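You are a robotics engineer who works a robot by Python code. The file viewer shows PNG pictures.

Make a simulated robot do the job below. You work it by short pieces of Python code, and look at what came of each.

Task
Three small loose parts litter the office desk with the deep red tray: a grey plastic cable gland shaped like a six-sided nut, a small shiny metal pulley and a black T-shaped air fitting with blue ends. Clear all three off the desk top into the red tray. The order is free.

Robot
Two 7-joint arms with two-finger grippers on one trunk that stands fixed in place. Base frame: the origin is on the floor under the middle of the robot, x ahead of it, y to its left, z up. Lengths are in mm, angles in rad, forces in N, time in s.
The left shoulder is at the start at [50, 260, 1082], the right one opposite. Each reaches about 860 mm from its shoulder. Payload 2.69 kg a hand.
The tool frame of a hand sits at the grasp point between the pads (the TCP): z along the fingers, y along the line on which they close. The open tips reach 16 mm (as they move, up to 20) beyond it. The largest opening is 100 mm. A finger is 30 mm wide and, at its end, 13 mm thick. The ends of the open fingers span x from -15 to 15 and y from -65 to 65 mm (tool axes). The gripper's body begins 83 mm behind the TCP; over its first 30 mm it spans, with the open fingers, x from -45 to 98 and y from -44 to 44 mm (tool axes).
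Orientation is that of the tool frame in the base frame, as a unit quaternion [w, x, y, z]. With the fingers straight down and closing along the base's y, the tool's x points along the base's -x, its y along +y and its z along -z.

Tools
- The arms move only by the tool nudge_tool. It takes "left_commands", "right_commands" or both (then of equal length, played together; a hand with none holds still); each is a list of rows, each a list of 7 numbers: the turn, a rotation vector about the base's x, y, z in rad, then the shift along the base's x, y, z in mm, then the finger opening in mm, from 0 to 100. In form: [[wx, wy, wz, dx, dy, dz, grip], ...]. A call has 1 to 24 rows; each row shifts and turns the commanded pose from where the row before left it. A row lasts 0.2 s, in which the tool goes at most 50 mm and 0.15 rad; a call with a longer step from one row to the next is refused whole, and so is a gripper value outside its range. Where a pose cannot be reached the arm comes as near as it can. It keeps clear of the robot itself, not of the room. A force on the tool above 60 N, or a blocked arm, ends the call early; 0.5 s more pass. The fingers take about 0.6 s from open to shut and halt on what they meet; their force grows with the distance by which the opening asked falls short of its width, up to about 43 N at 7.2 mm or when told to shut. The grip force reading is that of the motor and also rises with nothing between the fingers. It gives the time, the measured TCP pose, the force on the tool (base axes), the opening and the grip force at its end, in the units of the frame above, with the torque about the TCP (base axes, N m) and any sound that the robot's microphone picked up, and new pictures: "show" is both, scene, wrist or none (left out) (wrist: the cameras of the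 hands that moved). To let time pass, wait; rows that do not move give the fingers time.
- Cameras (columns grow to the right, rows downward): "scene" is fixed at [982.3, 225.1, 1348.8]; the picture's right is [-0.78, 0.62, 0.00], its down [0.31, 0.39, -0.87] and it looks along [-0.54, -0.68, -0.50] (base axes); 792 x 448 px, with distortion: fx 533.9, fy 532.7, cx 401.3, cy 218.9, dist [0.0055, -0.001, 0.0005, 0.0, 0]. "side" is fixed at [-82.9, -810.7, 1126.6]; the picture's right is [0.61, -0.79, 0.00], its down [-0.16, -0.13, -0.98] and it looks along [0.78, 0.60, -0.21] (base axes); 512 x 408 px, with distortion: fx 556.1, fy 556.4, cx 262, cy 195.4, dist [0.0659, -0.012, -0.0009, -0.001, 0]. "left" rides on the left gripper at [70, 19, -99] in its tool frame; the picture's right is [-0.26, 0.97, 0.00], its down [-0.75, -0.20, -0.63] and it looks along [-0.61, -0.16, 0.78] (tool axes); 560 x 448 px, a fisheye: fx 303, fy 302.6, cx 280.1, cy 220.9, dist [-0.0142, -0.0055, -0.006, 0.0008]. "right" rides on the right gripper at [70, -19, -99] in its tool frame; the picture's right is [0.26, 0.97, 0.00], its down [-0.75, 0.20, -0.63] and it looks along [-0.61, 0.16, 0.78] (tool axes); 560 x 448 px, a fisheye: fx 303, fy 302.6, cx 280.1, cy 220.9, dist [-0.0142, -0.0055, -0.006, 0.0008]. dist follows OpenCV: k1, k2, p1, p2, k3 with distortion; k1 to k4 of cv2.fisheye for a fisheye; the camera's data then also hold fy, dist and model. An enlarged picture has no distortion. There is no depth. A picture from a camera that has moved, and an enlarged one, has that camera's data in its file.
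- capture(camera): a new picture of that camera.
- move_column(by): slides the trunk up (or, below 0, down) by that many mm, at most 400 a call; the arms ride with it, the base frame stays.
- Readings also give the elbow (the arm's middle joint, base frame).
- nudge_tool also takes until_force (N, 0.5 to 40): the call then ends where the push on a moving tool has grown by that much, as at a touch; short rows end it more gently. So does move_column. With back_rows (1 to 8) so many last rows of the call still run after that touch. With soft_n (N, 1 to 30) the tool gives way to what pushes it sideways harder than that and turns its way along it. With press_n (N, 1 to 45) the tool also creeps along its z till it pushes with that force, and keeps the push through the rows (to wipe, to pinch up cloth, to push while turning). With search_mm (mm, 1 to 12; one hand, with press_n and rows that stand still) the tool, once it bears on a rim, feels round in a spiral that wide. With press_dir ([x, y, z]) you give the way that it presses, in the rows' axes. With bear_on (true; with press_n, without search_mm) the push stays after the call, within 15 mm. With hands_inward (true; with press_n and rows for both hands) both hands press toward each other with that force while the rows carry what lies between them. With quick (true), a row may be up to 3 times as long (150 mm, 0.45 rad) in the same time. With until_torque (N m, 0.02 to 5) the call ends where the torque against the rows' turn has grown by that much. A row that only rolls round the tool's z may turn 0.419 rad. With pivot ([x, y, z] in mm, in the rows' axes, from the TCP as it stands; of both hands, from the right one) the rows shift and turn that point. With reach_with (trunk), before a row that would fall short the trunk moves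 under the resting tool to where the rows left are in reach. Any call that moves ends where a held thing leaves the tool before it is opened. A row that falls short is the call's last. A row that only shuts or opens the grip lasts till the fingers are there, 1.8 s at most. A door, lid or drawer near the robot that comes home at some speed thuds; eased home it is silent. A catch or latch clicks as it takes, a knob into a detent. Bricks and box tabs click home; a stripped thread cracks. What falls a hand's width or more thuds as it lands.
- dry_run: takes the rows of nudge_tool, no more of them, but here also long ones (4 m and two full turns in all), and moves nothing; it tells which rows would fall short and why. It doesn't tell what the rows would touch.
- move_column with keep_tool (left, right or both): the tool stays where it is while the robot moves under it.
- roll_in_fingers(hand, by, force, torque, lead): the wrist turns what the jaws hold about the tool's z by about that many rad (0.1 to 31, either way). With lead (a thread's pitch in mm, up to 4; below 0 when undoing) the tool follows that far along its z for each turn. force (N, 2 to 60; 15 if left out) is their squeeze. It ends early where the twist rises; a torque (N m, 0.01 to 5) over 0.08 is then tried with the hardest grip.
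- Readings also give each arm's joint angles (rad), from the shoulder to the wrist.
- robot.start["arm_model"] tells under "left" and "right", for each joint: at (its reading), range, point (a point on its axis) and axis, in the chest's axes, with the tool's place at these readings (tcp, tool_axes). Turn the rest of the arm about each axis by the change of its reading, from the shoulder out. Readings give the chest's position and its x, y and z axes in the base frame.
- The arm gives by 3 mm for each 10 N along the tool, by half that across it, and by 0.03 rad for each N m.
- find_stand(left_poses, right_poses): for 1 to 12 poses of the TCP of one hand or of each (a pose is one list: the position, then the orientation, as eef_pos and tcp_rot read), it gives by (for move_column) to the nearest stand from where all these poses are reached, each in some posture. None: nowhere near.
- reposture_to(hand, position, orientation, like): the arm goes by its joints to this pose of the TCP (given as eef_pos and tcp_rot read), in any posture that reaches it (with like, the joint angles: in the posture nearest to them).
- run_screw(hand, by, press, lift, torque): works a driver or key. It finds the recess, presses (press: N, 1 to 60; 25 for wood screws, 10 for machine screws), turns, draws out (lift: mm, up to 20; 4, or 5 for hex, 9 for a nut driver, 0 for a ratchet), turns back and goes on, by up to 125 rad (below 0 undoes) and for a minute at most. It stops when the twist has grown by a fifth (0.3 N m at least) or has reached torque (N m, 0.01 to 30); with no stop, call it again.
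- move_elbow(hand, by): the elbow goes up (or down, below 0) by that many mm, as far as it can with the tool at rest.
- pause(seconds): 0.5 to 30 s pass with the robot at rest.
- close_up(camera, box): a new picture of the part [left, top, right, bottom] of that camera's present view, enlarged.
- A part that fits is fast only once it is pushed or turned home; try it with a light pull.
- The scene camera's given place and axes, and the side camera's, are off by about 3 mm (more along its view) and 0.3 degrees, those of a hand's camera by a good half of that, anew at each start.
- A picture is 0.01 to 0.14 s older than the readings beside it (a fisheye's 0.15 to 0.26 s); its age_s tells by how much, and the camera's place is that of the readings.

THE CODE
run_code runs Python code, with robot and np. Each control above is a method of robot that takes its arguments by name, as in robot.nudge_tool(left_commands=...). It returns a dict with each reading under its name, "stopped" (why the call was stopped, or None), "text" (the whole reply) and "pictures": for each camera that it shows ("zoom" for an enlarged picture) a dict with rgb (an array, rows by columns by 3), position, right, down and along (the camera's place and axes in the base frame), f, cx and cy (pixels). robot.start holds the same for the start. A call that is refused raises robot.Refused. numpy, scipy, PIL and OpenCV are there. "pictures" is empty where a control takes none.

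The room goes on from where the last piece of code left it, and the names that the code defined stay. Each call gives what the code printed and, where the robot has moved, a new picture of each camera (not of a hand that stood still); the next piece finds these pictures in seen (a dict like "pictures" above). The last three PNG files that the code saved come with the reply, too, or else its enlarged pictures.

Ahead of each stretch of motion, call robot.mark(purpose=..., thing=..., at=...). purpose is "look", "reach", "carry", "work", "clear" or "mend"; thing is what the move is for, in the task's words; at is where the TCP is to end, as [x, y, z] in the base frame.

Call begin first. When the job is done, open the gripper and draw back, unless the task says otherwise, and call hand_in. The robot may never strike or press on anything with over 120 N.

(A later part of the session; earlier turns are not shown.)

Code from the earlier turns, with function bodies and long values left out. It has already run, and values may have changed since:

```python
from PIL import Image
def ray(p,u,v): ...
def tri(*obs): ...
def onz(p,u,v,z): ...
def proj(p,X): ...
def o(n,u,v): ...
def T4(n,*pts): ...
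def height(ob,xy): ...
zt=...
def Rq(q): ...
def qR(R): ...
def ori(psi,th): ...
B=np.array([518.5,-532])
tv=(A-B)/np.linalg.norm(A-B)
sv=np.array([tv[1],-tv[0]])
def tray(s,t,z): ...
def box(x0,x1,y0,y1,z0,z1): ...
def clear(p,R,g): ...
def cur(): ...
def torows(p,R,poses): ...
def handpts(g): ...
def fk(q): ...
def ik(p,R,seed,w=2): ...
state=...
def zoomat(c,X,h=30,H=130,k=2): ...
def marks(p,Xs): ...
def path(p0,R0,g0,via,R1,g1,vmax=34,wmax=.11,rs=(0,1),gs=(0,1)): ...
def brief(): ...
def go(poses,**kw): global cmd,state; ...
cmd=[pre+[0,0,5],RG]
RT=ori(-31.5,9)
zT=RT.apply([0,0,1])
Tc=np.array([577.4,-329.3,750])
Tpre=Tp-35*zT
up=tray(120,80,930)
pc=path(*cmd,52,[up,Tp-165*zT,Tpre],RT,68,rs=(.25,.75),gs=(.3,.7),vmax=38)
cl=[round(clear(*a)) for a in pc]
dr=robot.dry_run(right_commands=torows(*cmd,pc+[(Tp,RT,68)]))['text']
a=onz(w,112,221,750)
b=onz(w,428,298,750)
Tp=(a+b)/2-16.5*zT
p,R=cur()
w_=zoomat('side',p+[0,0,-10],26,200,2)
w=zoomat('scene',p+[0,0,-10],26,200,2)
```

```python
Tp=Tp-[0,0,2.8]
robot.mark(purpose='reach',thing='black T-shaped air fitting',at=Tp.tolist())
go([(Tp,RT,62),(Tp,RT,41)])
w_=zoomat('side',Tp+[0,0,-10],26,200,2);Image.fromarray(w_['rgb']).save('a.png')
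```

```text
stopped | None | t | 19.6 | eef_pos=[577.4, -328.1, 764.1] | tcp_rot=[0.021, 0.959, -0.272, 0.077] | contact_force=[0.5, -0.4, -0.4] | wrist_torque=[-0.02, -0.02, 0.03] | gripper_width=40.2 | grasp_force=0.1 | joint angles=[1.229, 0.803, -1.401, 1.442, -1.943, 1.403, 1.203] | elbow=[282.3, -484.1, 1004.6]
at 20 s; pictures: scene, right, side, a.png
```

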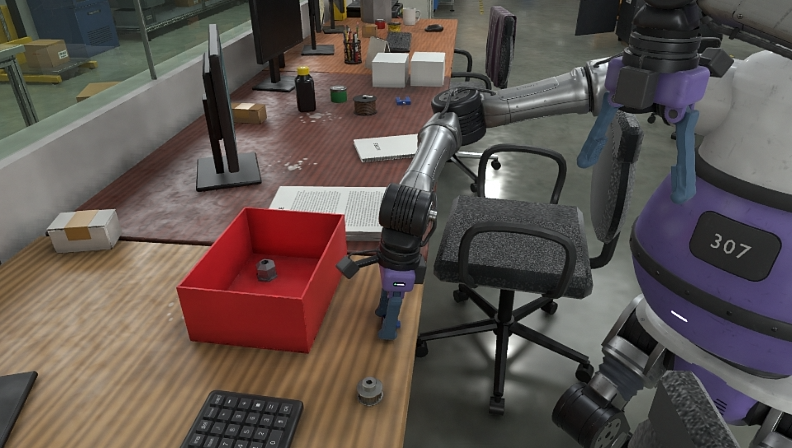

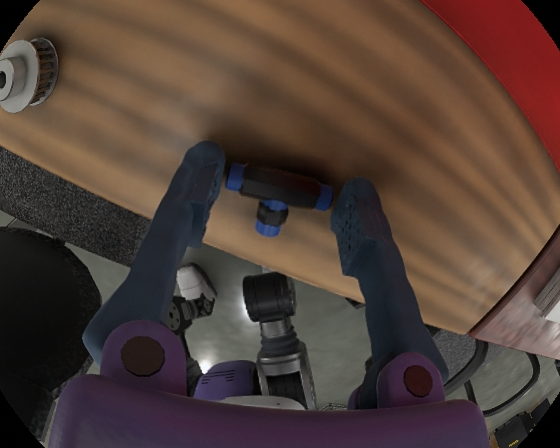

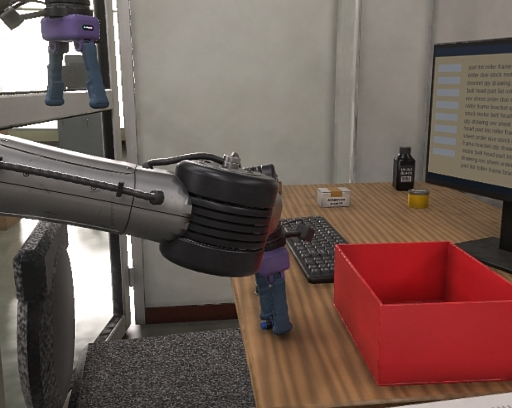

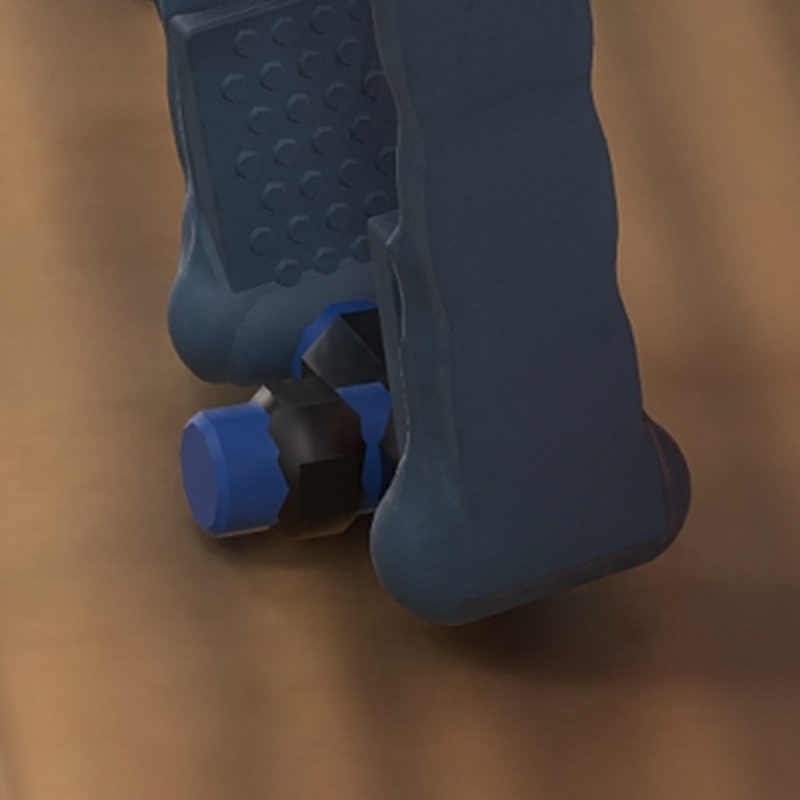

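```python
w=zoomat('right',Tc,90,270,2);Image.fromarray(w['rgb']).save('a.png')
r=robot.capture(camera='right');print(r['text'])
w2=zoomat('scene',Tp+[0,0,-10],26,200,2);Image.fromarray(w2['rgb']).save('b.png')
```

```text
taken
at 20 s; pictures: a.png, b.png
```

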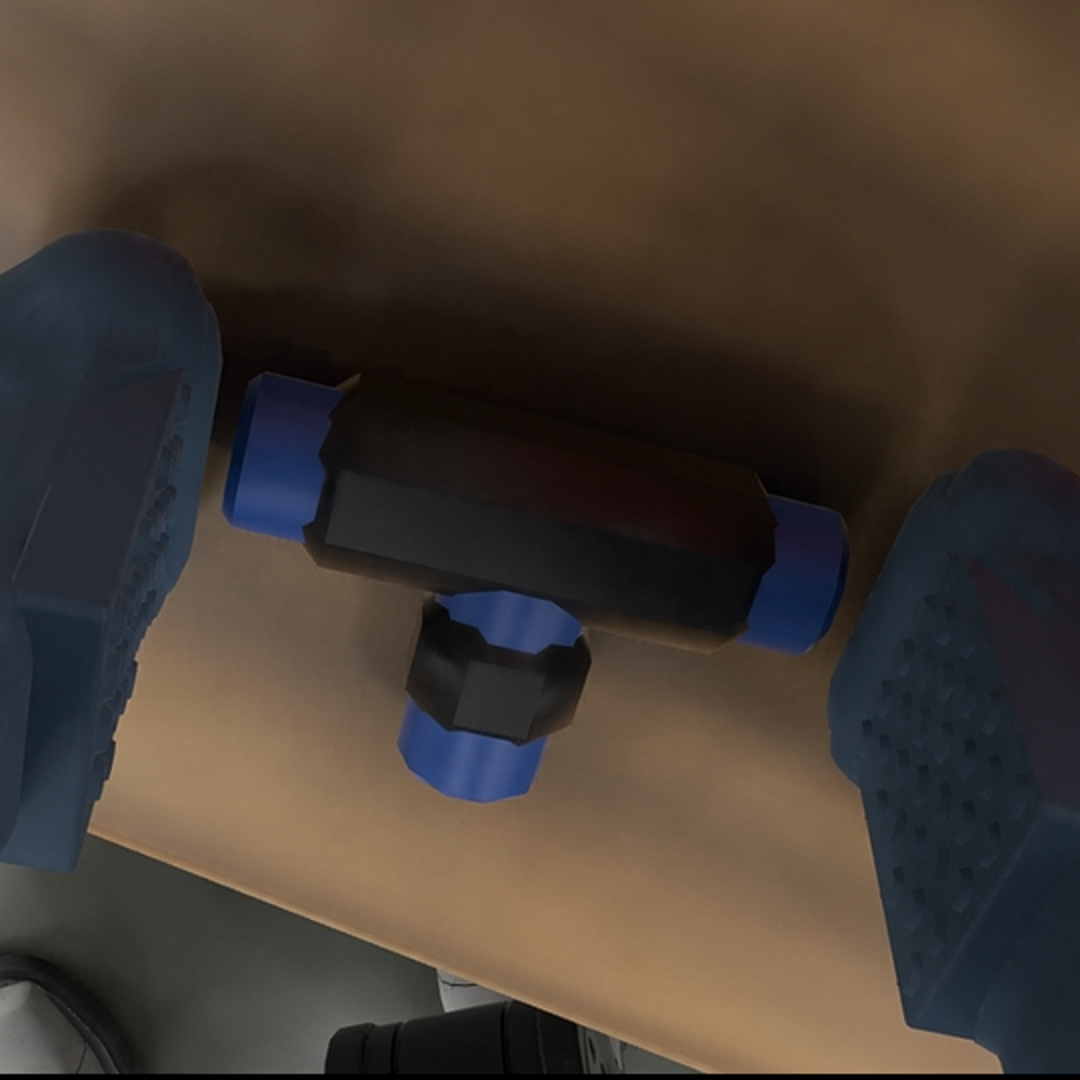

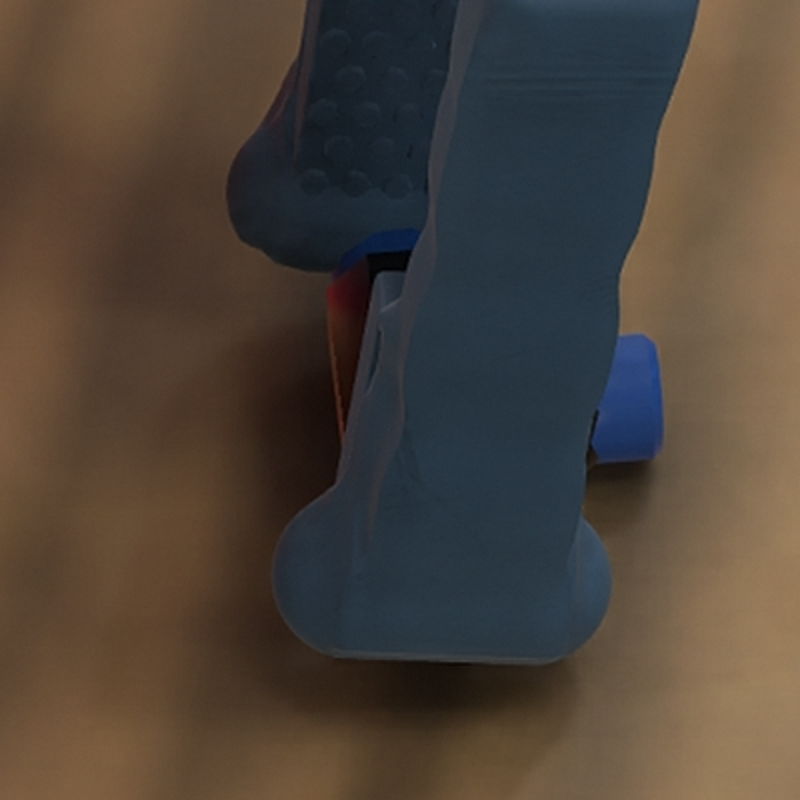

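```python
go([(Tp,RT,28)])
import time;time.sleep(.3)
w=zoomat('right',Tc,90,270,1);w_=zoomat('side',Tp+[0,0,-10],26,270,1);Image.fromarray(np.hstack([w['rgb'],w_['rgb']])).save('a.png')
```

```text
stopped | None | t | 20.4 | eef_pos=[577.0, -328.6, 764.0] | tcp_rot=[0.021, 0.959, -0.272, 0.077] | contact_force=[-0.2, -0.2, 0.1] | mean force=[0.26, 0.05, -0.08] | wrist_torque=[0.0, -0.01, -0.03] | gripper_width=40.1 | grasp_force=42.7 | joint angles=[1.229, 0.805, -1.401, 1.443, -1.943, 1.403, 1.203] | elbow=[278.7, -482.8, 1001.7]
at 20 s; pictures: scene, side, a.png
```

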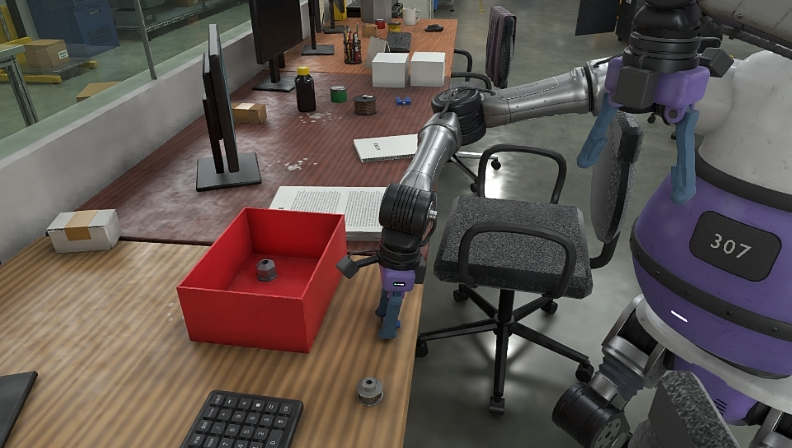

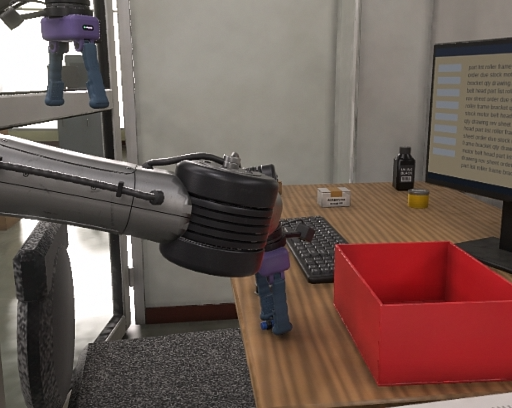

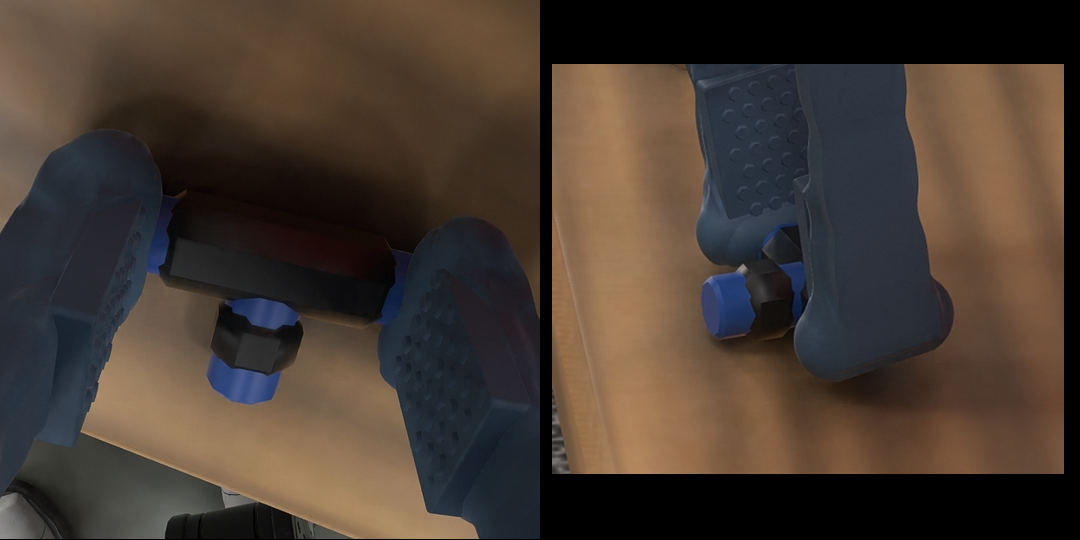

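```python
gl=onz(seen['scene'],265,261,781);print('gland s,t',(gl[:2]-B)@sv,(gl[:2]-B)@tv)
RTp=ori(-46,11);Tt=tray(88,88,768.5)
pb=path(*cmd,28,[Tp+[-18,12,155],tray(80,90,920),Tt+[0,0,8]],RTp,28,rs=(.25,.75))
cl=[round(clear(*a)) for a in pb];print(cl)
dr=robot.dry_run(right_commands=torows(*cmd,pb+[(Tt-[0,0,4],RTp,28)]))['text'];print(dr)
if min(cl)>=17 and 'every row' in dr:
    robot.mark(purpose='carry',thing='black T-shaped air fitting',at=Tt.tolist())
    go(pb)
```

```text
gland s,t 139.45230153193992 69.90215569757005
[23, 41, 70, 79, 69, 60, 51, 46, 38, 32, 43, 45, 41, 26, 23, 22]
every row is in reach
stopped | None | t | 24.0 | eef_pos=[645.2, -537.7, 775.3] | tcp_rot=[0.038, 0.916, -0.389, 0.089] | contact_force=[-0.5, 0.1, -0.6] | wrist_torque=[0.0, 0.0, 0.01] | gripper_width=40.1 | grasp_force=42.7 | joint angles=[1.295, 0.721, -1.306, 0.654, -1.892, 1.314, 0.744] | elbow=[299.7, -463.2, 1016.8]
at 24 s; pictures: scene, right, side
```

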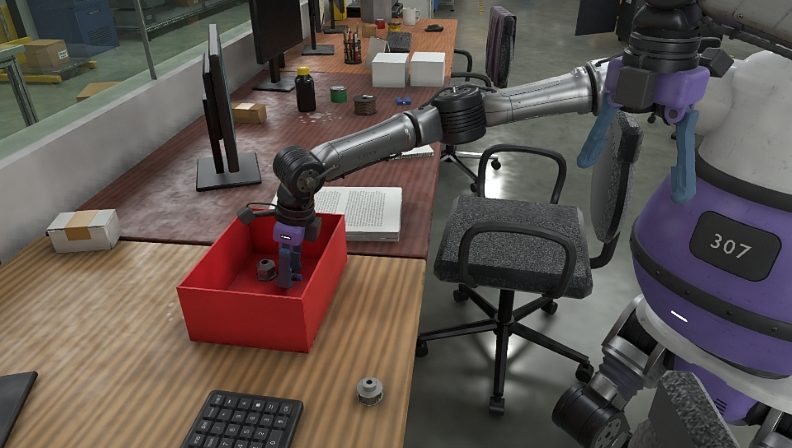

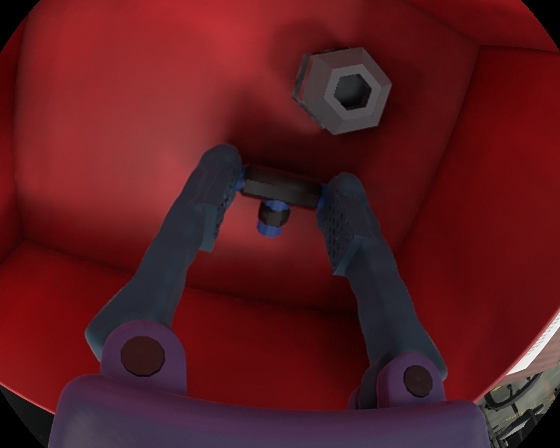

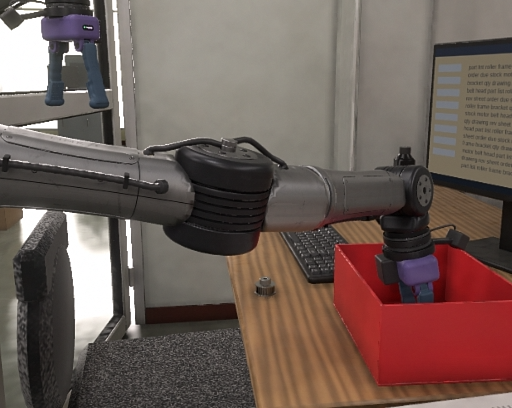

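```python
go([(cmd[0]-[0,0,2*i],cmd[1],28) for i in range(1,6)],until_force=2.5)
RP=ori(-12,27);zP=RP.apply([0,0,1]);Pc=np.array([682,-230.5,756.]);Pp=Pc-12*zP;Ppre=Pp-42*zP;print(Pp)
RPp=ori(-45,27);Pt=tray(122,160,Pp[2]+4.5)
pc=path(*cmd,58,[tray(78,92,930),Pp-175*zP,Ppre],RP,60,rs=(.25,.75),gs=(.3,.7),vmax=38)
print([round(clear(*a)) for a in pc],clear(Pt,RPp,58))
print(robot.dry_run(right_commands=torows(*cmd,pc+[(Pp,RP,60),(Pp+[-30,10,140],RP,30),(tray(108,160,910),RPp,30),(Pt-[0,0,4],RPp,30)]))['text'])
print(ik(Pt,RPp,np.array(state['right_joint angles'])))
```

```text
stopped | stopped in row 5 (right hand): the force on the tool changed by as much as was asked; the commanded pose now lies on the row's line, as far along as the tool got | t | 25.7 | eef_pos=[642.7, -536.7, 766.9] | tcp_rot=[0.039, 0.916, -0.39, 0.088] | contact_force=[0.0, -0.1, 1.3] | wrist_torque=[0.02, 0.02, 0.0] | gripper_width=40.1 | grasp_force=43.2 | joint angles=[1.283, 0.717, -1.307, 0.649, -1.892, 1.302, 0.745] | elbow=[302.9, -462.4, 1010.9]
[ 676.67 -229.37  766.69]
[21, 27, 47, 44, 31, 37, 46, 57, 67, 79, 90, 97, 99, 96, 92, 91] 25.083564662333796
every row is in reach
(array([ 1.32,  0.51, -1.39,  0.44, -2.06,  1.06,  0.83]), np.float64(0.025239139242169303))
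at 26 s; pictures: scene, right, side
```

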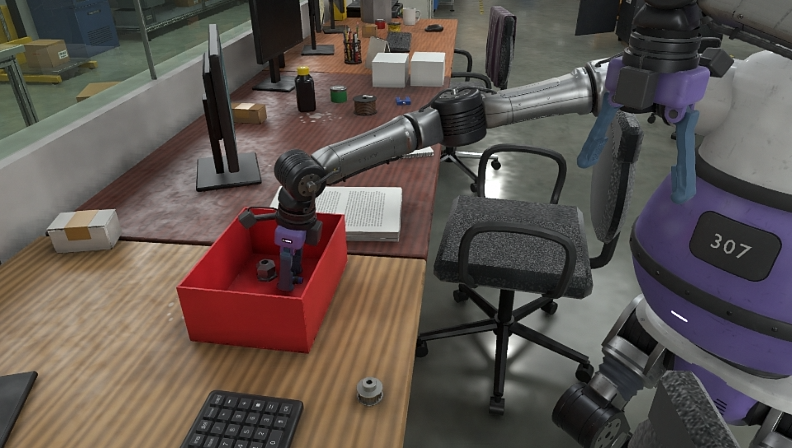

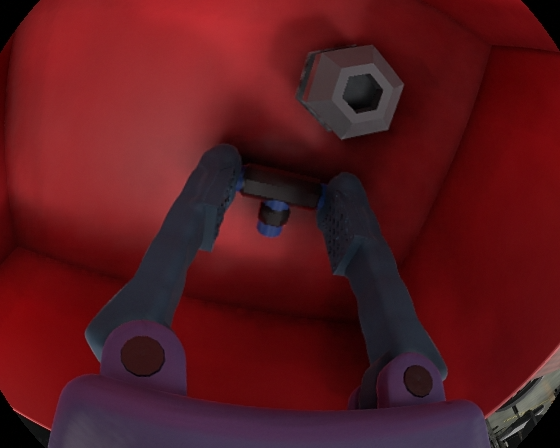

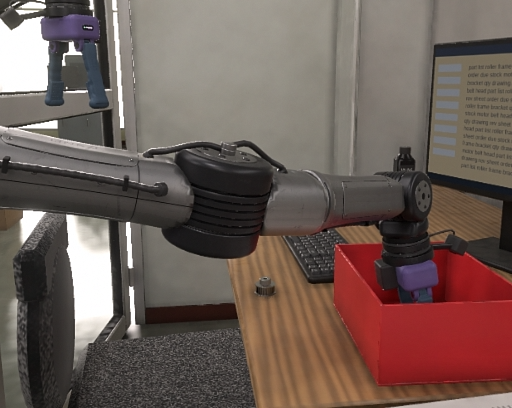

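```python
RP=ori(-5,27);zP=RP.apply([0,0,1]);Pp=Pc-12*zP;Ppre=Pp-45*zP
LF=np.vstack([box(428,458,-105,25,1076,1180),box(345,490,-84,4,1180,1300)])
def leftclear(poses):
    q=np.array(state['right_joint angles']);out=[]
    for p,R,g in poses:
        q,e=ik(p,R,q);a,_,pts=fk(q)
        L=np.vstack([np.linspace(pts[3],pts[5],15),np.linspace(pts[5],a,10)])
        out.append(round(np.linalg.norm(L[:,None]-LF[None],axis=2).min()))
    return out
pc=path(*cmd,58,[tray(80,90,935),Pp+[-55,-10,150],Ppre],RP,60,rs=(.25,.8),gs=(.3,.7),vmax=38)
cl=[round(clear(*a)) for a in pc];lc=leftclear(pc);print(cl,lc)
dr=robot.dry_run(right_commands=torows(*cmd,pc+[(Pp,RP,60)]))['text'];print(dr)
if min(cl)>=17 and min(lc)>130 and 'every row' in dr:
    robot.mark(purpose='clear',thing='black T-shaped air fitting',at=cmd[0].tolist())
    go([(cmd[0],cmd[1],58)])
    assert state['right_gripper_width']>52
    robot.mark(purpose='reach',thing='small shiny metal pulley',at=Pp.tolist())
    go([(p,R,58) for p,R,g in pc])
    w=zoomat('right',Pc,70,270,1);Image.fromarray(marks(w,[[*Pc[:2],771]])).save('a.png')
```

```text
[21, 27, 45, 50, 38, 38, 46, 50, 56, 60, 67, 74, 83, 87, 88, 88] [382, 384, 384, 379, 369, 348, 319, 285, 251, 220, 192, 171, 163, 168, 175, 179]
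every row is in reach
stopped | None | t | 26.5 | eef_pos=[642.7, -536.6, 766.9] | tcp_rot=[0.039, 0.916, -0.39, 0.088] | contact_force=[-0.2, 0.6, 0.3] | mean force=[-0.08, 0.26, 0.32] | wrist_torque=[0.01, 0.02, 0.02] | gripper_width=58.3 | grasp_force=0.0 | joint angles=[1.283, 0.717, -1.307, 0.651, -1.892, 1.302, 0.745] | elbow=[301.2, -463.0, 1015.4]
stopped | None | t | 30.0 | eef_pos=[657.6, -226.6, 807.4] | tcp_rot=[0.011, 0.972, -0.041, 0.233] | contact_force=[0.5, 0.6, 0.0] | wrist_torque=[-0.02, -0.02, -0.01] | gripper_width=58.3 | grasp_force=0.1 | joint angles=[1.29, 0.593, -1.408, 1.384, -2.171, 1.236, 0.932] | elbow=[325.7, -428.3, 1005.5]
at 30 s; pictures: scene, right, side, a.png
```

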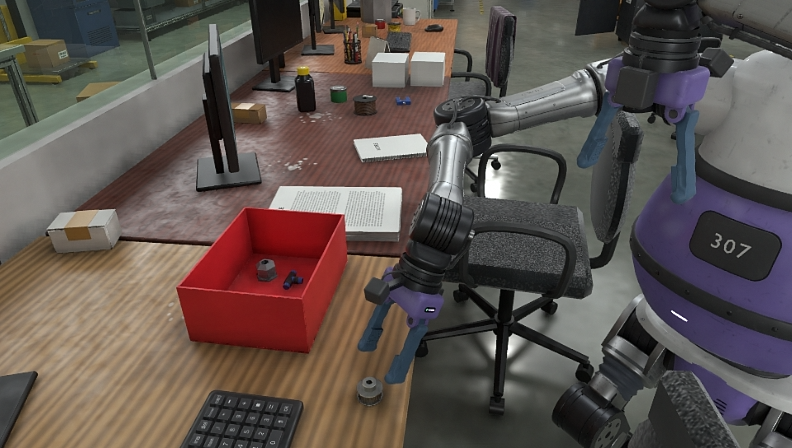

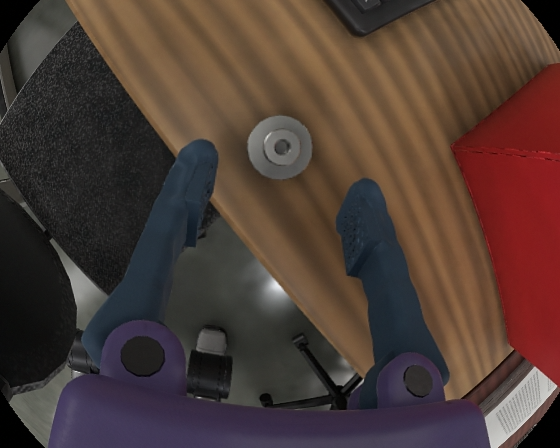

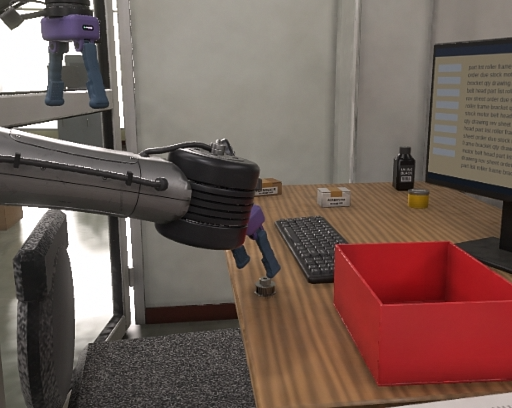

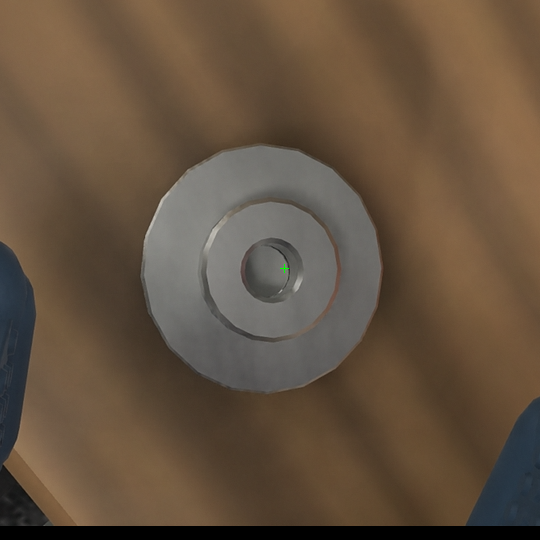

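```python
c=onz(w,272,270,771);print(c)
Pc=np.array([c[0],c[1],755.]);Pp=Pc-12*zP
robot.mark(purpose='reach',thing='small shiny metal pulley',at=Pp.tolist())
go(path(*cmd,58,[Pp],RP,58,vmax=14))
if not state['stopped'] and np.linalg.norm(state['right_contact_force'])<4:
    go([(Pp,RP,27)])
time.sleep(.3)
w=zoomat('right',Pc,90,270,1);w_=zoomat('side',Pp+[0,0,-10],34,270,1);Image.fromarray(np.hstack([w['rgb'],w_['rgb']])).save('a.png')
```

```text
[ 681.52 -228.85  771.  ]
stopped | None | t | 31.6 | eef_pos=[677.0, -229.2, 766.7] | tcp_rot=[0.011, 0.972, -0.041, 0.233] | contact_force=[0.5, 0.4, 0.0] | wrist_torque=[0.0, -0.02, -0.01] | gripper_width=58.3 | grasp_force=0.1 | joint angles=[1.239, 0.532, -1.422, 1.239, -2.194, 1.14, 0.885] | elbow=[329.2, -409.3, 991.7]
stopped | None | t | 32.3 | eef_pos=[677.1, -229.2, 766.8] | tcp_rot=[0.011, 0.972, -0.041, 0.233] | contact_force=[-0.3, -0.3, 0.2] | mean force=[-0.29, -0.14, -0.01] | wrist_torque=[-0.01, 0.02, 0.01] | gripper_width=37.9 | grasp_force=36.6 | joint angles=[1.239, 0.532, -1.422, 1.239, -2.194, 1.14, 0.885] | elbow=[329.2, -409.3, 991.7]
at 32 s; pictures: scene, right, side, a.png
```

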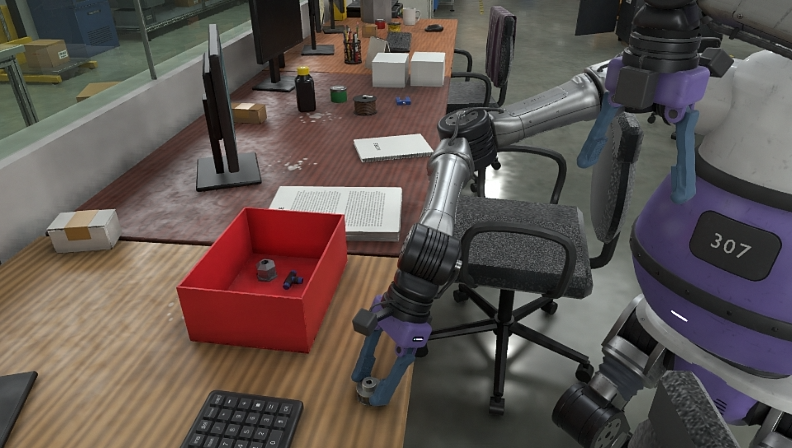

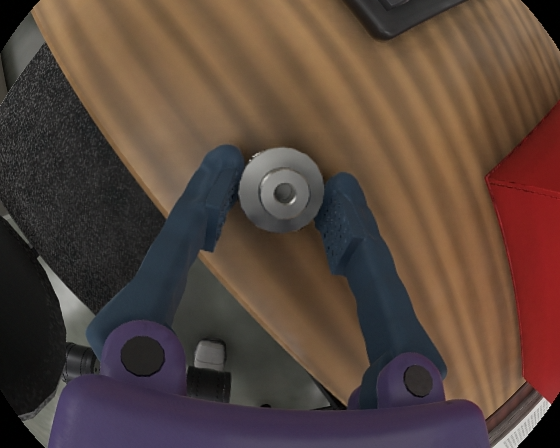

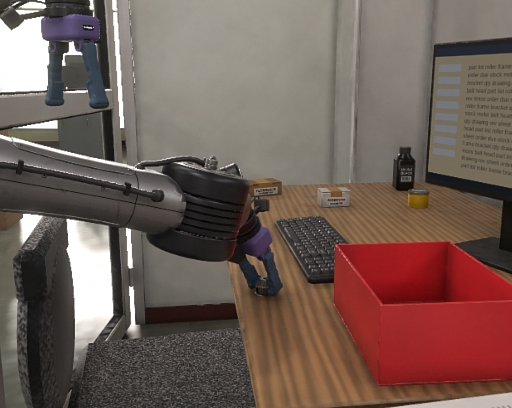

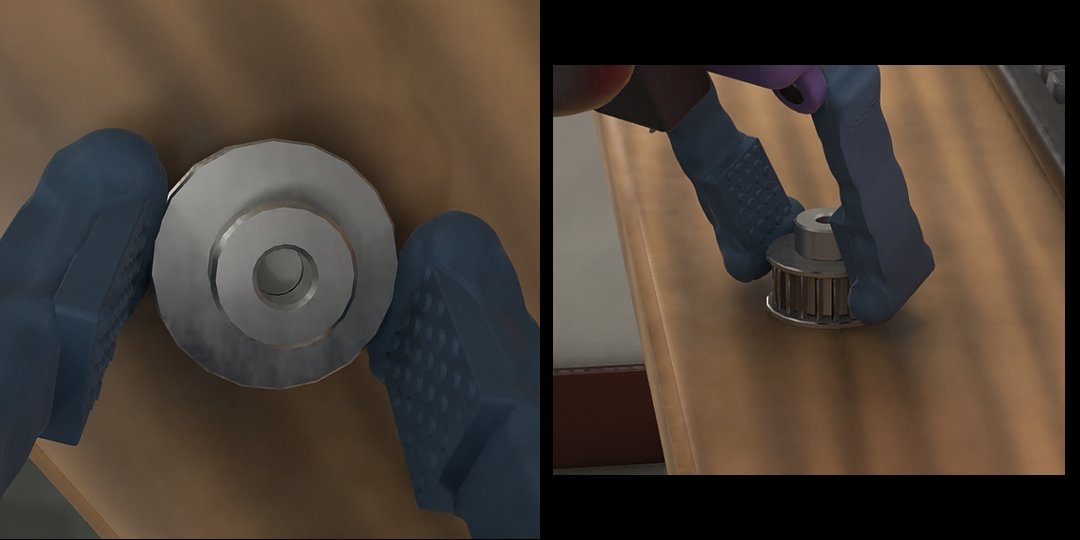

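```python
Pt=tray(122,162,Pp[2]+4.5)
pb=path(*cmd,27,[Pp+[-15,-10,155],tray(102,166,925),Pt+[0,0,8]],RPp,27,rs=(.15,.7))
cl=[round(clear(*a)) for a in pb];lc=leftclear(pb);print(cl,lc)
dr=robot.dry_run(right_commands=torows(*cmd,pb+[(Pt-[0,0,4],RPp,27)]))['text'];print(dr)
if min(cl)>=20 and min(lc)>130 and 'every row' in dr:
    robot.mark(purpose='carry',thing='small shiny metal pulley',at=Pt.tolist())
    go(pb)
```

```text
[84, 81, 75, 63, 50, 48, 48, 44, 43, 37, 29, 29, 37, 37, 31, 26, 25] [204, 195, 185, 182, 188, 204, 225, 249, 272, 293, 308, 322, 329, 330, 324, 318, 315]
every row is in reach
stopped | None | t | 36.1 | eef_pos=[721.8, -509.4, 778.6] | tcp_rot=[0.088, 0.898, -0.372, 0.216] | contact_force=[0.5, 0.4, -0.1] | wrist_torque=[0.02, 0.04, -0.03] | gripper_width=37.9 | grasp_force=36.2 | joint angles=[1.312, 0.501, -1.304, 0.438, -2.133, 1.08, 0.819] | elbow=[340.0, -399.9, 1008.8]
at 36 s; pictures: scene, right, side
```

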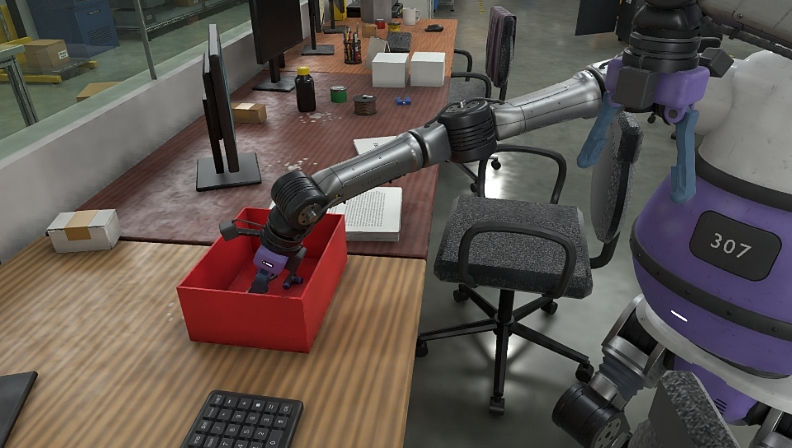

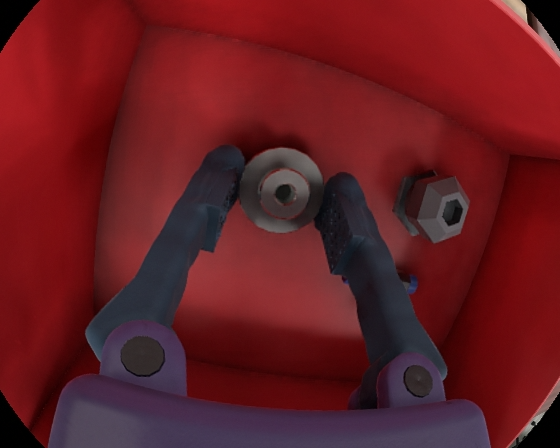

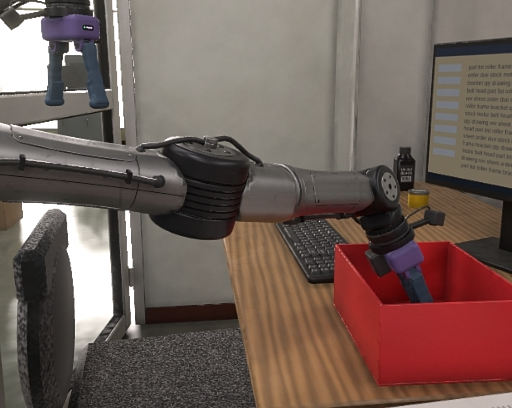

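```python
go([(cmd[0]-[0,0,2*i],cmd[1],27) for i in range(1,7)],until_force=2.5)
assert state['right_eef_pos'][2]<774
end=tray(45,150,985)
pc=path(*cmd,58,[tray(98,162,880),end],cmd[1],58)
cl=[round(clear(*a)) for a in pc];print(cl)
dr=robot.dry_run(right_commands=torows(*cmd,pc))['text'];print(dr)
if min(cl)>=18 and 'every row' in dr:
    robot.mark(purpose='clear',thing='small shiny metal pulley',at=end.tolist())
    go([(cmd[0],cmd[1],58)])
    assert state['right_gripper_width']>52
    go(pc)
time.sleep(.3)
z=robot.close_up(camera='scene',box=[165,190,365,365])['pictures']['zoom']
Image.fromarray(np.vstack([zt['rgb'],z['rgb']])).save('a.png')
```

```text
stopped | stopped in row 6 (right hand): the force on the tool changed by as much as was asked; the commanded pose now lies on the row's line, as far along as the tool got | t | 38.0 | eef_pos=[720.1, -510.5, 770.5] | tcp_rot=[0.088, 0.898, -0.372, 0.216] | contact_force=[0.2, 0.8, 0.7] | wrist_torque=[0.03, -0.03, 0.02] | gripper_width=37.9 | grasp_force=35.7 | joint angles=[1.304, 0.478, -1.302, 0.393, -2.128, 1.056, 0.801] | elbow=[343.5, -395.2, 1010.3]
[23, 27, 37, 47, 50, 64, 86, 99, 109, 112]
every row is in reach
stopped | None | t | 38.5 | eef_pos=[720.1, -510.5, 770.5] | tcp_rot=[0.088, 0.898, -0.372, 0.216] | contact_force=[-0.4, -0.5, -0.6] | mean force=[-0.42, -0.15, 0.37] | wrist_torque=[-0.01, 0.02, 0.0] | gripper_width=57.4 | grasp_force=0.1 | joint angles=[1.304, 0.478, -1.302, 0.394, -2.128, 1.056, 0.801] | elbow=[343.5, -395.2, 1010.3]
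stopped | None | t | 40.8 | eef_pos=[659.2, -463.1, 983.4] | tcp_rot=[0.088, 0.898, -0.372, 0.216] | contact_force=[-0.3, -0.6, -0.4] | wrist_torque=[-0.01, 0.04, -0.01] | gripper_width=57.4 | grasp_force=0.0 | joint angles=[1.559, 0.799, -1.272, 1.159, -2.119, 1.611, 1.063] | elbow=[293.1, -482.8, 1087.8]
at 41 s; pictures: scene, right, side, a.png
```

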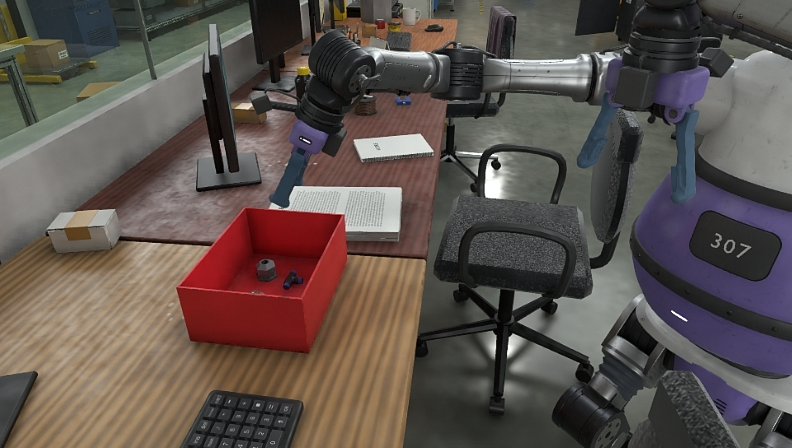

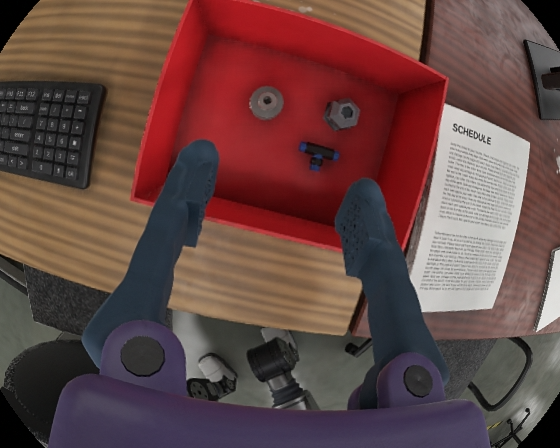

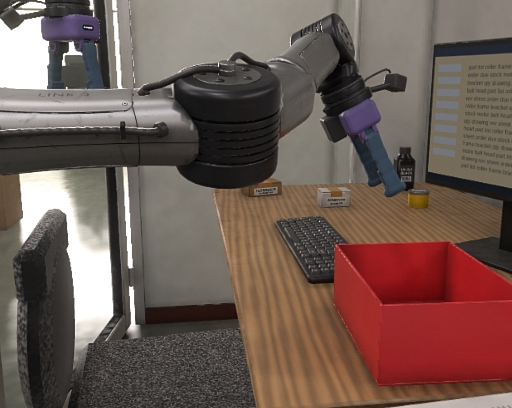

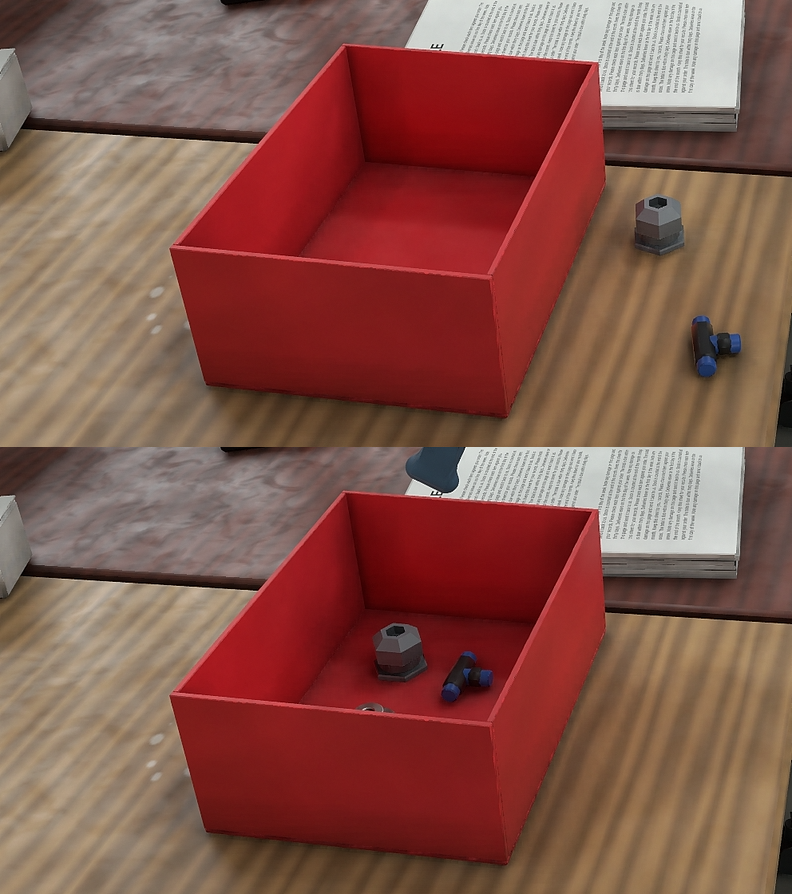

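Request:
hand_in()

```text
Handed in.
```

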